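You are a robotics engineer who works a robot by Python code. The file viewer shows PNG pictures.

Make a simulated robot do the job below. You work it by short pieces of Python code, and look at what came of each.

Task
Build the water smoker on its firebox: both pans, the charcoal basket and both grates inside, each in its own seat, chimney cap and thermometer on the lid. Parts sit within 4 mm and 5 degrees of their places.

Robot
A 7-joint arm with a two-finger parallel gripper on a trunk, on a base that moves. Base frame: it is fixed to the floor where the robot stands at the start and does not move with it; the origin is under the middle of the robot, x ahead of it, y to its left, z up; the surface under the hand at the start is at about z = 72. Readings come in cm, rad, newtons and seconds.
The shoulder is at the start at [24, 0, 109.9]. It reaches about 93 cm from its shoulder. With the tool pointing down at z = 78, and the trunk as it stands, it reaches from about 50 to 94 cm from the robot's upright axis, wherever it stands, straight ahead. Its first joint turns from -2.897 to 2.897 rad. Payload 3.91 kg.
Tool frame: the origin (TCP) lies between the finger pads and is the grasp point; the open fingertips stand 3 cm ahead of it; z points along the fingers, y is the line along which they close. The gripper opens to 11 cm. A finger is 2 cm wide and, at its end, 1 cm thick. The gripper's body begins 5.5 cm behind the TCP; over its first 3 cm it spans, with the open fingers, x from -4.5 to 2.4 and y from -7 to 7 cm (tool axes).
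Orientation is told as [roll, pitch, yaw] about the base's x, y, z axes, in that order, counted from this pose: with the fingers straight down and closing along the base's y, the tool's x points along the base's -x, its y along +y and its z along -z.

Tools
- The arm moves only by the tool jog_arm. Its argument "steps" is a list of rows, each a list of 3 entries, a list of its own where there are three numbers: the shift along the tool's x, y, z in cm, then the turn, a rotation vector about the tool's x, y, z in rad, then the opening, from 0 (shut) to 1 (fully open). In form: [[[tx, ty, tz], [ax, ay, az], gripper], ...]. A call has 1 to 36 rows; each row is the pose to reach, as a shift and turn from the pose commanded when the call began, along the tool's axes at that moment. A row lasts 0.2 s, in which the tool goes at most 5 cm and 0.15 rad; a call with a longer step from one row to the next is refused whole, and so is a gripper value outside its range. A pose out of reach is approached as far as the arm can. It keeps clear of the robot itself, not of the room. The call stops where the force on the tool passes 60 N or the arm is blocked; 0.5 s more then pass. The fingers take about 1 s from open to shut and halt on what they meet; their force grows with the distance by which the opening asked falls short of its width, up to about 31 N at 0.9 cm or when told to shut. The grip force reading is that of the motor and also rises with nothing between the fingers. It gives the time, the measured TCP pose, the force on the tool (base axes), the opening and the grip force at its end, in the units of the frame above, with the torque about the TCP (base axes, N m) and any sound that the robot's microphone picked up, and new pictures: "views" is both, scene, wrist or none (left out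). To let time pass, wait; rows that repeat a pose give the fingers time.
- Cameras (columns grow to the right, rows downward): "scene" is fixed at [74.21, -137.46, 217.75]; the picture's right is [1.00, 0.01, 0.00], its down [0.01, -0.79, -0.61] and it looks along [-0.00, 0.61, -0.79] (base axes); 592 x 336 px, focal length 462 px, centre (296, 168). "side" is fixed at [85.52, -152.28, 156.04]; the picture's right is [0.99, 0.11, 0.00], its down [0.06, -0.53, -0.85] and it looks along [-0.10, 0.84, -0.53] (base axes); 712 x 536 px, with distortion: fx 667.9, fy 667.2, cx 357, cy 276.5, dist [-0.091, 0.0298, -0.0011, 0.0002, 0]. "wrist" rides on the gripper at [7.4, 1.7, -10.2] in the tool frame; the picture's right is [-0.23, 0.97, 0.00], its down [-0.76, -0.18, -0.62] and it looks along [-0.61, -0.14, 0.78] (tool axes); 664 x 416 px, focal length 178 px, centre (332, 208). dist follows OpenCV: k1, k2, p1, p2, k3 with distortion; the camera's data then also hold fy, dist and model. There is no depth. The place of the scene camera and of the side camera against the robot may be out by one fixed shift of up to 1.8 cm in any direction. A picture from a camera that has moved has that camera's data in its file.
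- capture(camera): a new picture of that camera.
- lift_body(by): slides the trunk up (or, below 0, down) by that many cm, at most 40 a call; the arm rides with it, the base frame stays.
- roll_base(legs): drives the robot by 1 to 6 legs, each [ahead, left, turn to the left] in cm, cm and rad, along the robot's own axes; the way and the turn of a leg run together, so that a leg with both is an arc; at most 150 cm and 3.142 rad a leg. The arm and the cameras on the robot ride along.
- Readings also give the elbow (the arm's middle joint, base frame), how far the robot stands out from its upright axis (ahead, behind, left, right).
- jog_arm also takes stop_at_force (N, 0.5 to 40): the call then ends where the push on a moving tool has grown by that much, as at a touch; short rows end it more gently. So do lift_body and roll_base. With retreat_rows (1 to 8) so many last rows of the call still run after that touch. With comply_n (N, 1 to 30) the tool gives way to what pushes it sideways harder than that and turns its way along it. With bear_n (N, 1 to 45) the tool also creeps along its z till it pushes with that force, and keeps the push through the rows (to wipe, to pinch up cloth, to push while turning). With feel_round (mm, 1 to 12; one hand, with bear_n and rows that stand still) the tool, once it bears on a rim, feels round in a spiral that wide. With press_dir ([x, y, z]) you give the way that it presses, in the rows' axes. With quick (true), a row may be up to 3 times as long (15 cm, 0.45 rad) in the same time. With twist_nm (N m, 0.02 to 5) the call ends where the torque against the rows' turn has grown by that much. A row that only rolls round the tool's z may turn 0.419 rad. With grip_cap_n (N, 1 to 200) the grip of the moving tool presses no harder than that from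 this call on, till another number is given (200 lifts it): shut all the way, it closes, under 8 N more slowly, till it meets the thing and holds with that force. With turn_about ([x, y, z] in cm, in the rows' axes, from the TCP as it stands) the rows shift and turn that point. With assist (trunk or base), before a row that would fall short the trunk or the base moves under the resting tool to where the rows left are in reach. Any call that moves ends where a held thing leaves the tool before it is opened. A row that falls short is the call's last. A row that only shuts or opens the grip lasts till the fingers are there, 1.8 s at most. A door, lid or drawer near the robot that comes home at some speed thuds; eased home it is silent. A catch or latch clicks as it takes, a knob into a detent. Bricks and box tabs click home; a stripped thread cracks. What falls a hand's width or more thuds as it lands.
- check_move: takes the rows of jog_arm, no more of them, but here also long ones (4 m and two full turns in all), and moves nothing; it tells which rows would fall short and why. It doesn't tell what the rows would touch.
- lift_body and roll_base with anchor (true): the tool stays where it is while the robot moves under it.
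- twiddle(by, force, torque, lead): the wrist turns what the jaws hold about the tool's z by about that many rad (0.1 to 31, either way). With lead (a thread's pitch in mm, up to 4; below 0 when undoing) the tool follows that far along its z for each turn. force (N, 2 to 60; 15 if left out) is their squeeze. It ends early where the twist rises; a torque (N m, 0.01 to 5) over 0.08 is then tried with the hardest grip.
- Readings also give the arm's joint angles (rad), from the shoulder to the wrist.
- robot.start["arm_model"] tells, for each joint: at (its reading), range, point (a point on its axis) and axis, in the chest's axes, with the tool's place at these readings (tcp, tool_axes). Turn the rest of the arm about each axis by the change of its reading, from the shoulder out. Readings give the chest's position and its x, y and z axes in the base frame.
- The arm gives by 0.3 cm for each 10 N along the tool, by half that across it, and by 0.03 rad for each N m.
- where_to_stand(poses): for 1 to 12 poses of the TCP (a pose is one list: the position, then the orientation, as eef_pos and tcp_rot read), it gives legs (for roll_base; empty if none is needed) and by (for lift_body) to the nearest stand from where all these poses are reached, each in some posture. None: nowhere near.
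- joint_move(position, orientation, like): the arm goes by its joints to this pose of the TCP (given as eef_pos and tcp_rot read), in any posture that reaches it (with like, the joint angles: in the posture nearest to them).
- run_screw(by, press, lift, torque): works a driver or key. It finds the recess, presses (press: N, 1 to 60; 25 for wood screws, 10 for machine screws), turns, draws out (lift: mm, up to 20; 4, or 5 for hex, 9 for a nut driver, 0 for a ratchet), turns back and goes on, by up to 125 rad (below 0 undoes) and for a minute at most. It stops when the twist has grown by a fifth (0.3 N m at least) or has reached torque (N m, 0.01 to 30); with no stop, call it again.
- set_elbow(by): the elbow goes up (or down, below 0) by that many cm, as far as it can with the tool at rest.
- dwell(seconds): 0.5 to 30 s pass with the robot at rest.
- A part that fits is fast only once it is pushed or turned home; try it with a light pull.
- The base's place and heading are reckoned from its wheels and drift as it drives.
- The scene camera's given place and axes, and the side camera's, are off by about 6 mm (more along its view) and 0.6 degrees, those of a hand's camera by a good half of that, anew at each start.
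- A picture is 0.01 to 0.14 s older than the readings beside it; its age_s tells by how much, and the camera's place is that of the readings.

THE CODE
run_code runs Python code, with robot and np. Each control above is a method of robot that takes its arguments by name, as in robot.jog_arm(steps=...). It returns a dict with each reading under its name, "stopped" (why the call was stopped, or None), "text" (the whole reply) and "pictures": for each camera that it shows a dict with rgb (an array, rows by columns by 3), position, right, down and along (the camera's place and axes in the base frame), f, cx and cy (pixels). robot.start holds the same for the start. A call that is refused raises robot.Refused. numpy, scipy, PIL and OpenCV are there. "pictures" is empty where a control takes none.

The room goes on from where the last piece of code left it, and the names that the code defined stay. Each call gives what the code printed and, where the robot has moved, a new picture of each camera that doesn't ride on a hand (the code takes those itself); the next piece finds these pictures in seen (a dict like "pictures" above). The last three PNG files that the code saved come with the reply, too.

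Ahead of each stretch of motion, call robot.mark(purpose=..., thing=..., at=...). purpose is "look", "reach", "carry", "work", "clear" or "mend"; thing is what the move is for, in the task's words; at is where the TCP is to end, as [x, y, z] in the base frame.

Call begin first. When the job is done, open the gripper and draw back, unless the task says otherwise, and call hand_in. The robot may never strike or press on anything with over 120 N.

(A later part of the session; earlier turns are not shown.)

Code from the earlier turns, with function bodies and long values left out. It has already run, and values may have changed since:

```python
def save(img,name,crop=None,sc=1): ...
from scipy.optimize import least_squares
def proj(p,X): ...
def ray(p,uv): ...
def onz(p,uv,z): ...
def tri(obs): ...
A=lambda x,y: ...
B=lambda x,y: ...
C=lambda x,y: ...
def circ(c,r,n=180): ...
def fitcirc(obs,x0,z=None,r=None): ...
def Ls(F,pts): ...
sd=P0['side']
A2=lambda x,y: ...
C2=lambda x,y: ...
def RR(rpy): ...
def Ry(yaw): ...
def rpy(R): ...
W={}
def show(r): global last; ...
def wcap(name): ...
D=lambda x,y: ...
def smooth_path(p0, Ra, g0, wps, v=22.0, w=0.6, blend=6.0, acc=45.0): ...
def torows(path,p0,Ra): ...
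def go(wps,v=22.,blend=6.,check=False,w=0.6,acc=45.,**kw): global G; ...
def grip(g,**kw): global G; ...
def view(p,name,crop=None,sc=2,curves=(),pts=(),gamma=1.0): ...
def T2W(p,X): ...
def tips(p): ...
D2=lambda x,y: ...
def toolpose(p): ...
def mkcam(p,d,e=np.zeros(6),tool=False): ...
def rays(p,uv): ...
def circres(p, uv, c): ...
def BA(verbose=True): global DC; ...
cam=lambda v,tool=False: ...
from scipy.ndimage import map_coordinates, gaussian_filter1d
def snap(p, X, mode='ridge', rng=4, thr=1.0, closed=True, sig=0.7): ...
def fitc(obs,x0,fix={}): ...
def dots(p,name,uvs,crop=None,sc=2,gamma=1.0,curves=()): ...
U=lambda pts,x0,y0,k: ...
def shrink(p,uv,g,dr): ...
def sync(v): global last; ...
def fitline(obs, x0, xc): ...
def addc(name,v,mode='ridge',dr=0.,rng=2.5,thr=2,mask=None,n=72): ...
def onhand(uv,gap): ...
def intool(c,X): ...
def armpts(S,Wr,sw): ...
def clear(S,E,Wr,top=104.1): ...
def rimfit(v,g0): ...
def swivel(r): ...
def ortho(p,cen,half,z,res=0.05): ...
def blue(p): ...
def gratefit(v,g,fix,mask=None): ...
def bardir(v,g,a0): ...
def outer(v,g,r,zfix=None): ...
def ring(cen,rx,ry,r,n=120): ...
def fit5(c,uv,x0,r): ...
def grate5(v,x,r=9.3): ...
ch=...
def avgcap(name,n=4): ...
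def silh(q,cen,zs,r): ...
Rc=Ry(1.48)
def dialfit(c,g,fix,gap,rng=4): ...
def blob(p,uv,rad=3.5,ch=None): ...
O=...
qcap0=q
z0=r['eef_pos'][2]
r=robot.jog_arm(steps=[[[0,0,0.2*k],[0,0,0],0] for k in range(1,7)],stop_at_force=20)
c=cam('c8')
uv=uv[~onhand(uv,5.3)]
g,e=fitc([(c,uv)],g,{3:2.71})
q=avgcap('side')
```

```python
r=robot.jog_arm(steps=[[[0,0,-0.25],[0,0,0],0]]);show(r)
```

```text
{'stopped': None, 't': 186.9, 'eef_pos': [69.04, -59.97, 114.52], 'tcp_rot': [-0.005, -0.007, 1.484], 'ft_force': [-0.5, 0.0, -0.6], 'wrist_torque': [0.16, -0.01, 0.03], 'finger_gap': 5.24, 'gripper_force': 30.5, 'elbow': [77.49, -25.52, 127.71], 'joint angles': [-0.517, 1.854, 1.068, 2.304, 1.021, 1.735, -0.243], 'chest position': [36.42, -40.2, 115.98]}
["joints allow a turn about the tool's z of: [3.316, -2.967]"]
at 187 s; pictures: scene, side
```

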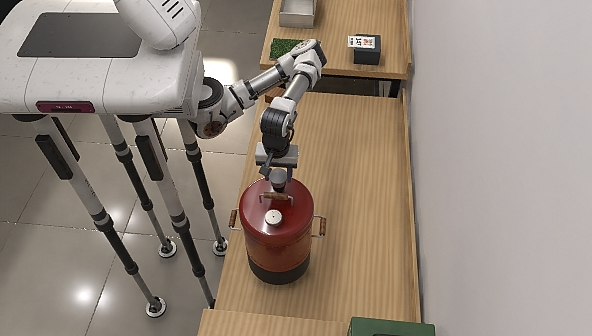

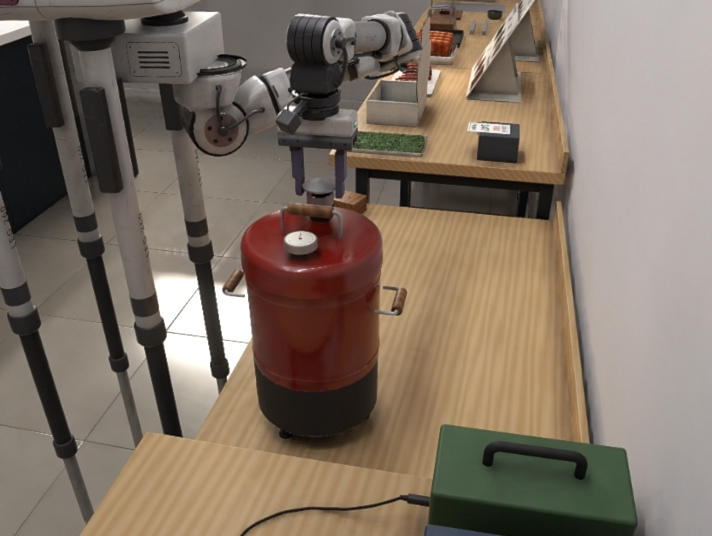

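```python
q1=avgcap('side')
def shift(a,b,box):
    x0,y0,x1,y1=box;A_=a['rgb'].astype(np.float32).mean(2);B_=b['rgb'].astype(np.float32).mean(2);yy,xx=np.mgrid[y0:y1,x0:x1]
    def f(d):
        I=map_coordinates(B_,[yy+d[1],xx+d[0]],order=3,output=float);return (I*d[2]-A_[y0:y1,x0:x1]).ravel()
    return least_squares(f,[0.01,0.01,1],diff_step=None).x[:2]
BX={'cap':(308,185,331,200),'handle':(279,204,300,232),'dial':(283,229,320,258),'barrel handle':(383,284,410,318)}
for n,bx in BX.items(): print(n,'press',shift(qcap0,q,bx),'pull',shift(q,q1,bx))
view(q1,'c.png',(275,165,365,265),10,gamma=0.7)
```

```text
cap press [-0.01  0.77] pull [ 0.2  -1.01]
handle press [0.09 0.01] pull [ 0.04 -0.79]
dial press [-0.04  0.03] pull [-0.2  -0.45]
barrel handle press [-0. -0.] pull [-0.    0.01]
at 187 s; pictures: c.png
```

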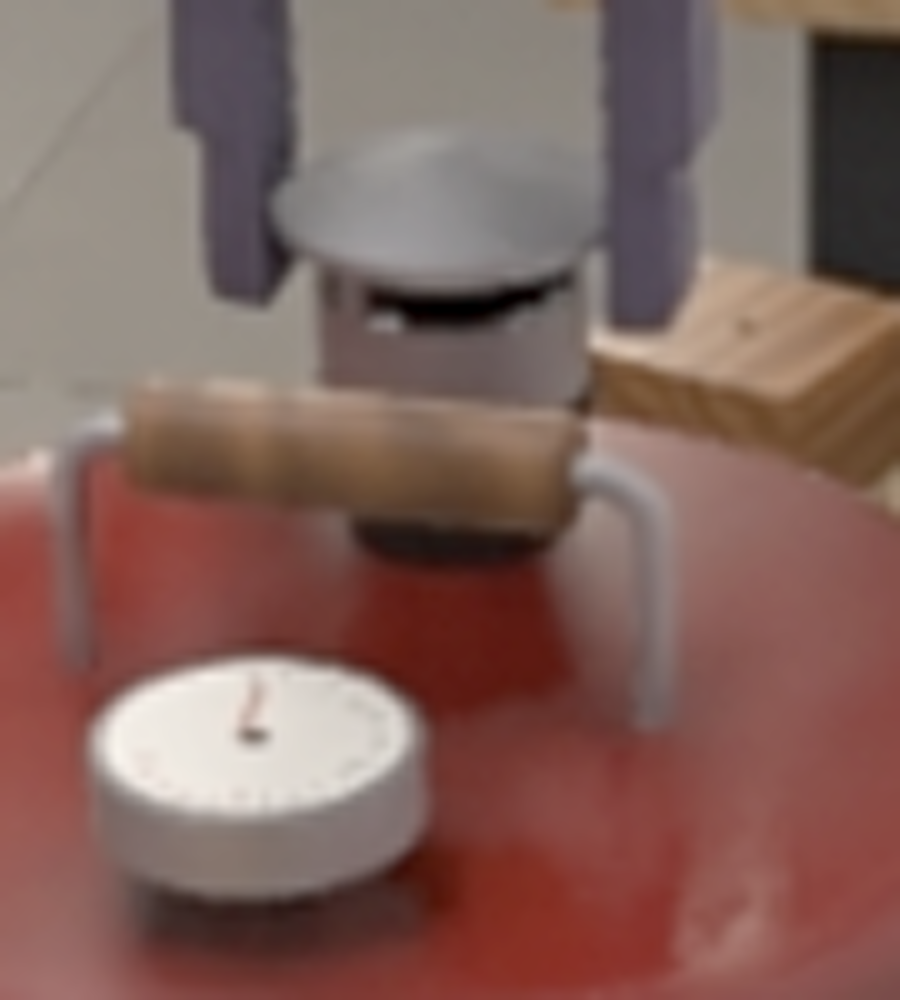

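```python
robot.mark(purpose='work',thing='lid',at=[69.0,-60.0,114.3])
r=robot.jog_arm(steps=[[[0,0,0.25*k],[0,0,0],0] for k in range(1,8)],stop_at_force=35);show(r)
q2=avgcap('side')
for n,bx in BX.items(): print(n,'against the first press',shift(q,q2,bx))
```

```text
{'stopped': None, 't': 188.6, 'eef_pos': [68.99, -60.02, 114.28], 'tcp_rot': [-0.01, 0.004, 1.485], 'ft_force': [1.7, 5.2, 31.5], 'wrist_torque': [0.08, -0.08, 0.05], 'finger_gap': 5.25, 'gripper_force': 30.5, 'elbow': [77.71, -25.51, 127.14], 'joint angles': [-0.52, 1.845, 1.075, 2.313, 1.038, 1.724, -0.243], 'chest position': [36.35, -40.05, 115.93]}
["joints allow a turn about the tool's z of: [3.316, -2.967]"]
cap against the first press [-0.03 -0.05]
handle against the first press [-0.06 -0.11]
dial against the first press [-0.06 -0.13]
barrel handle against the first press [-0.01  0.02]
at 189 s; pictures: scene, side
```

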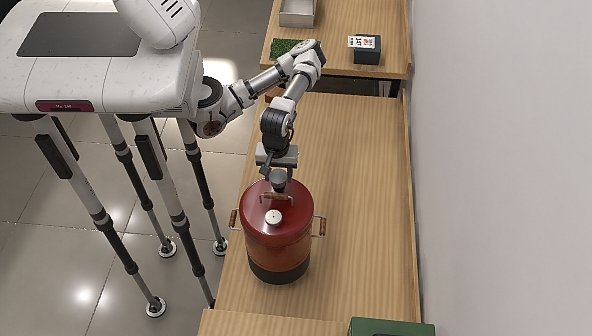

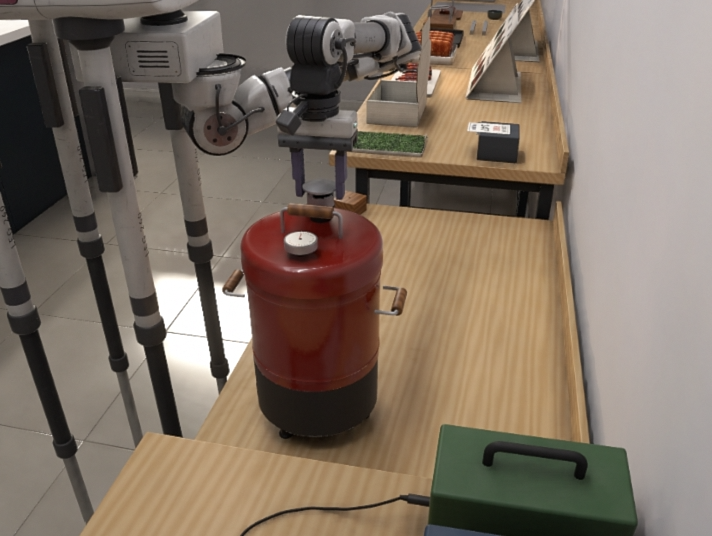

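```python
robot.mark(purpose='clear',thing='chimney cap',at=[80,-42,122])
r=robot.jog_arm(steps=[[[0,0,-0.65],[0,0,0],0],[[0,0,-1.25],[0,0,0],0],[[0,0,-1.25],[0,0,0],0.66]]);G=0.66;show(r)
r=go([([69,-60,122],Rc,0.8),([80,-42,122],Ry(0.6),1.0)],v=16,blend=3.5)
p=wcap('end');c=cam('end')
view(c,'a.png',None,2,gamma=0.8)
q3=avgcap('side')
for n,bx in BX.items(): print(n,shift(q,q3,bx))
print('firebox moved (px)',shift(sd,q3,(256,400,378,442)))
view(q3,'b.png',(210,165,420,450),4.4,gamma=0.8)
```

```text
{'stopped': None, 't': 190.5, 'eef_pos': [69.1, -60.01, 114.12], 'tcp_rot': [0.002, -0.005, 1.486], 'ft_force': [-0.7, -0.9, 0.7], 'wrist_torque': [0.04, 0.05, 0.01], 'finger_gap': 7.22, 'gripper_force': 0.1, 'elbow': [77.47, -25.95, 127.5], 'joint angles': [-0.515, 1.848, 1.082, 2.307, 1.031, 1.726, -0.243], 'chest position': [36.43, -40.24, 115.91]}
["joints allow a turn about the tool's z of: [3.316, -2.967]"]
{'stopped': None, 't': 193.3, 'eef_pos': [80.0, -42.09, 121.99], 'tcp_rot': [-0.002, 0.001, 0.593], 'ft_force': [0.4, 0.3, -0.3], 'wrist_torque': [-0.02, -0.01, 0.02], 'finger_gap': 11.0, 'gripper_force': 0.1, 'elbow': [64.67, -12.05, 129.42], 'joint angles': [-1.075, 1.902, 0.979, 2.068, 0.969, 1.881, 1.361], 'chest position': [36.43, -40.25, 115.89]}
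["joints allow a turn about the tool's z of: [1.745, -0.873]"]
cap [ 0.73 -0.2 ]
handle [-0.36  0.18]
dial [0.12 0.2 ]
barrel handle [-0.04  0.08]
firebox moved (px) [-0.11 -0.09]
at 193 s; pictures: scene, side, a.png, b.png
```

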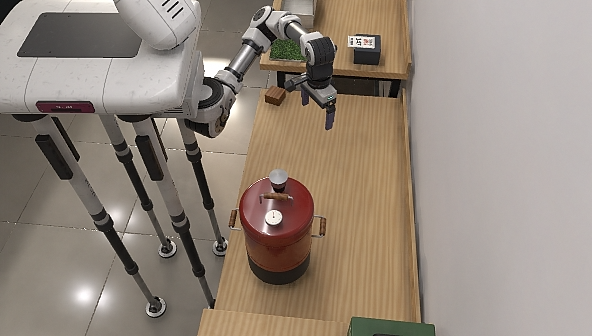

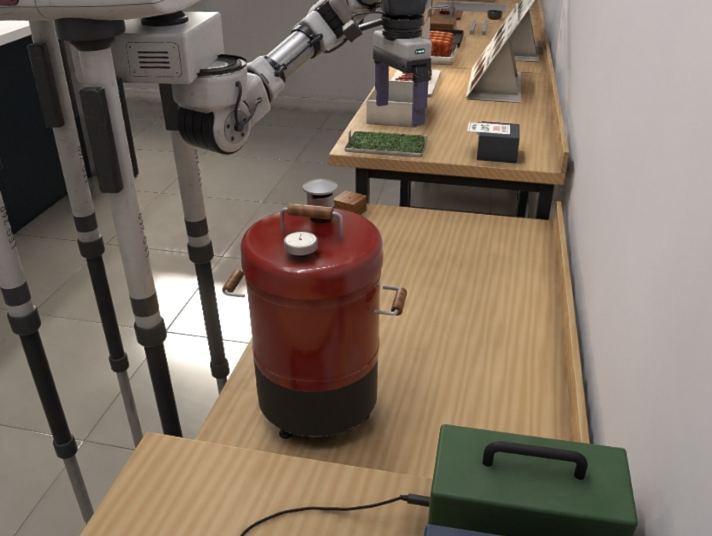

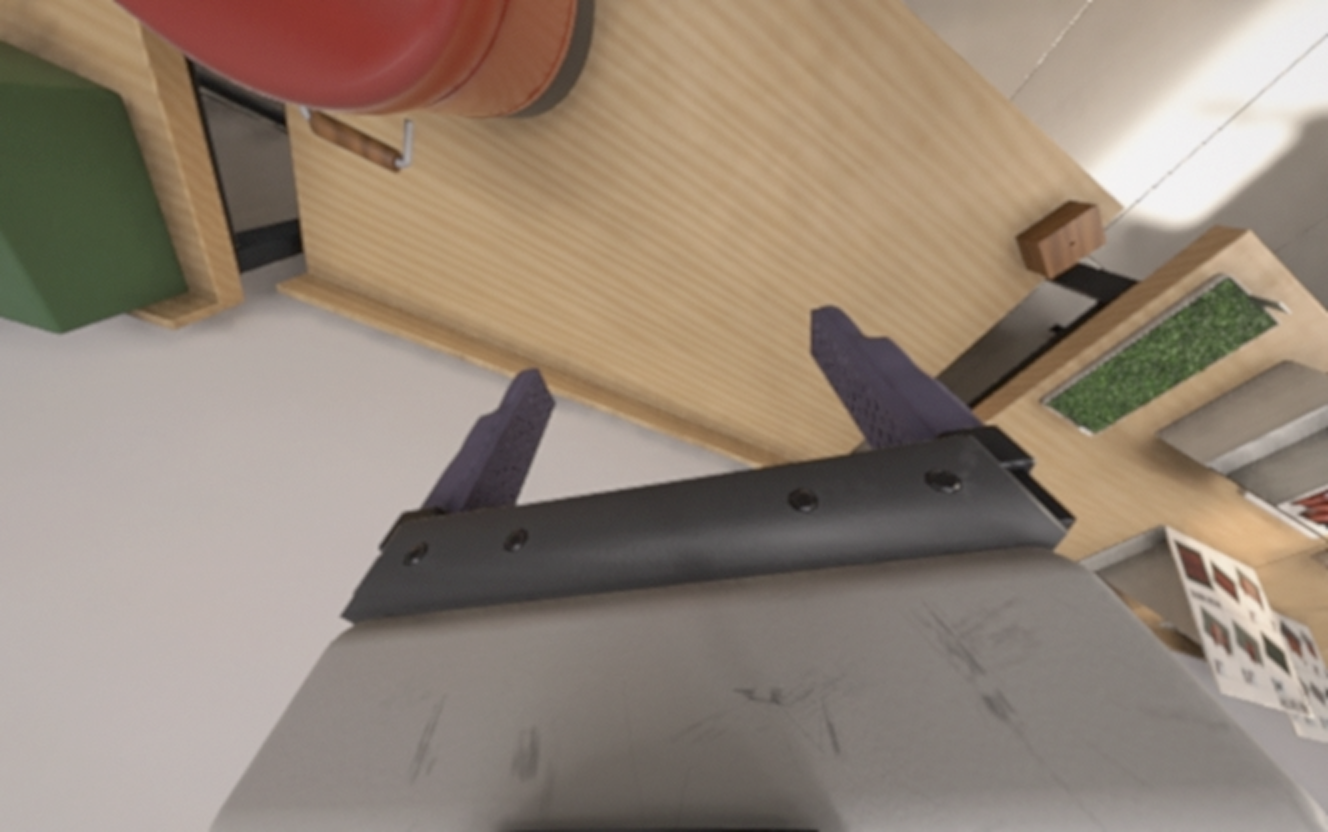

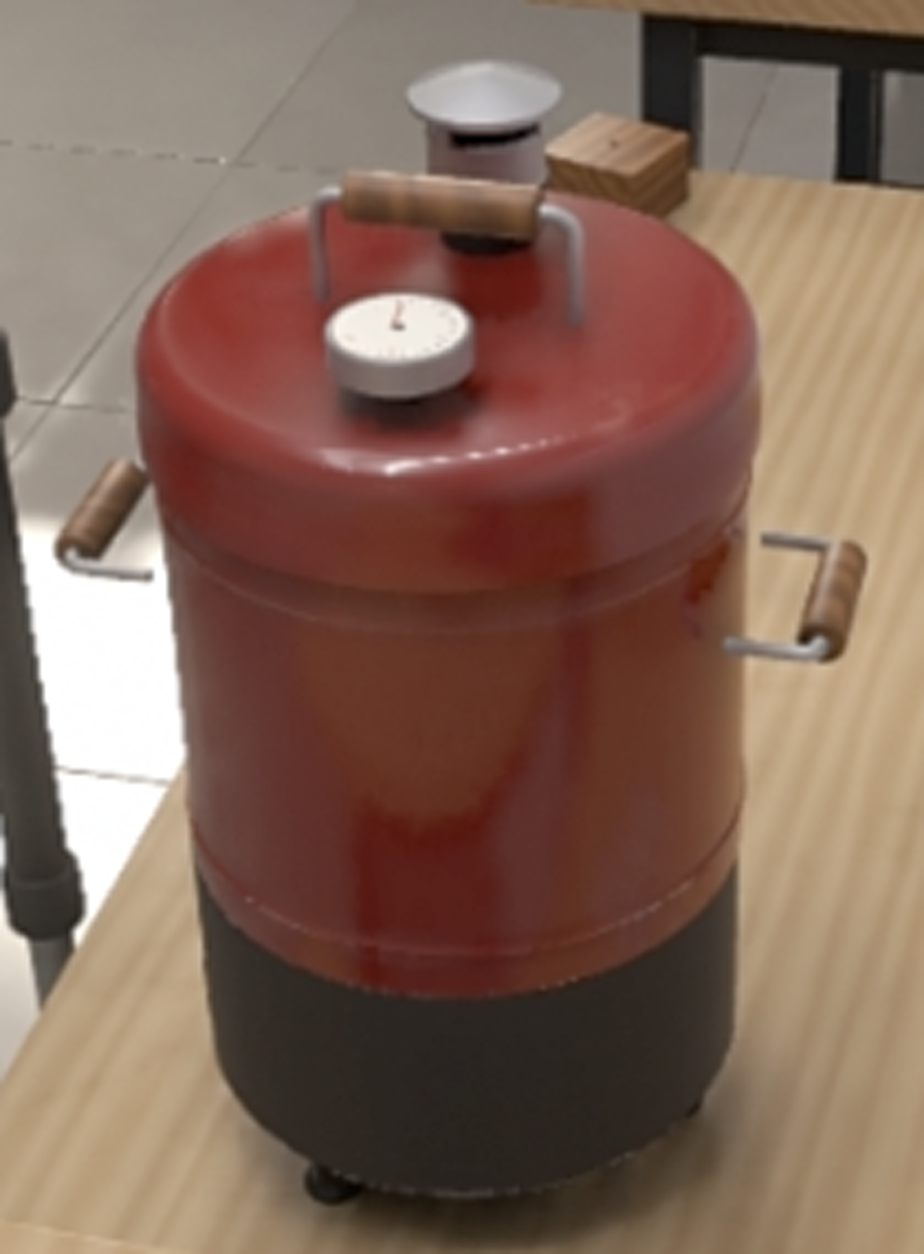

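Request:
hand_in()

```text
Handed in.
```

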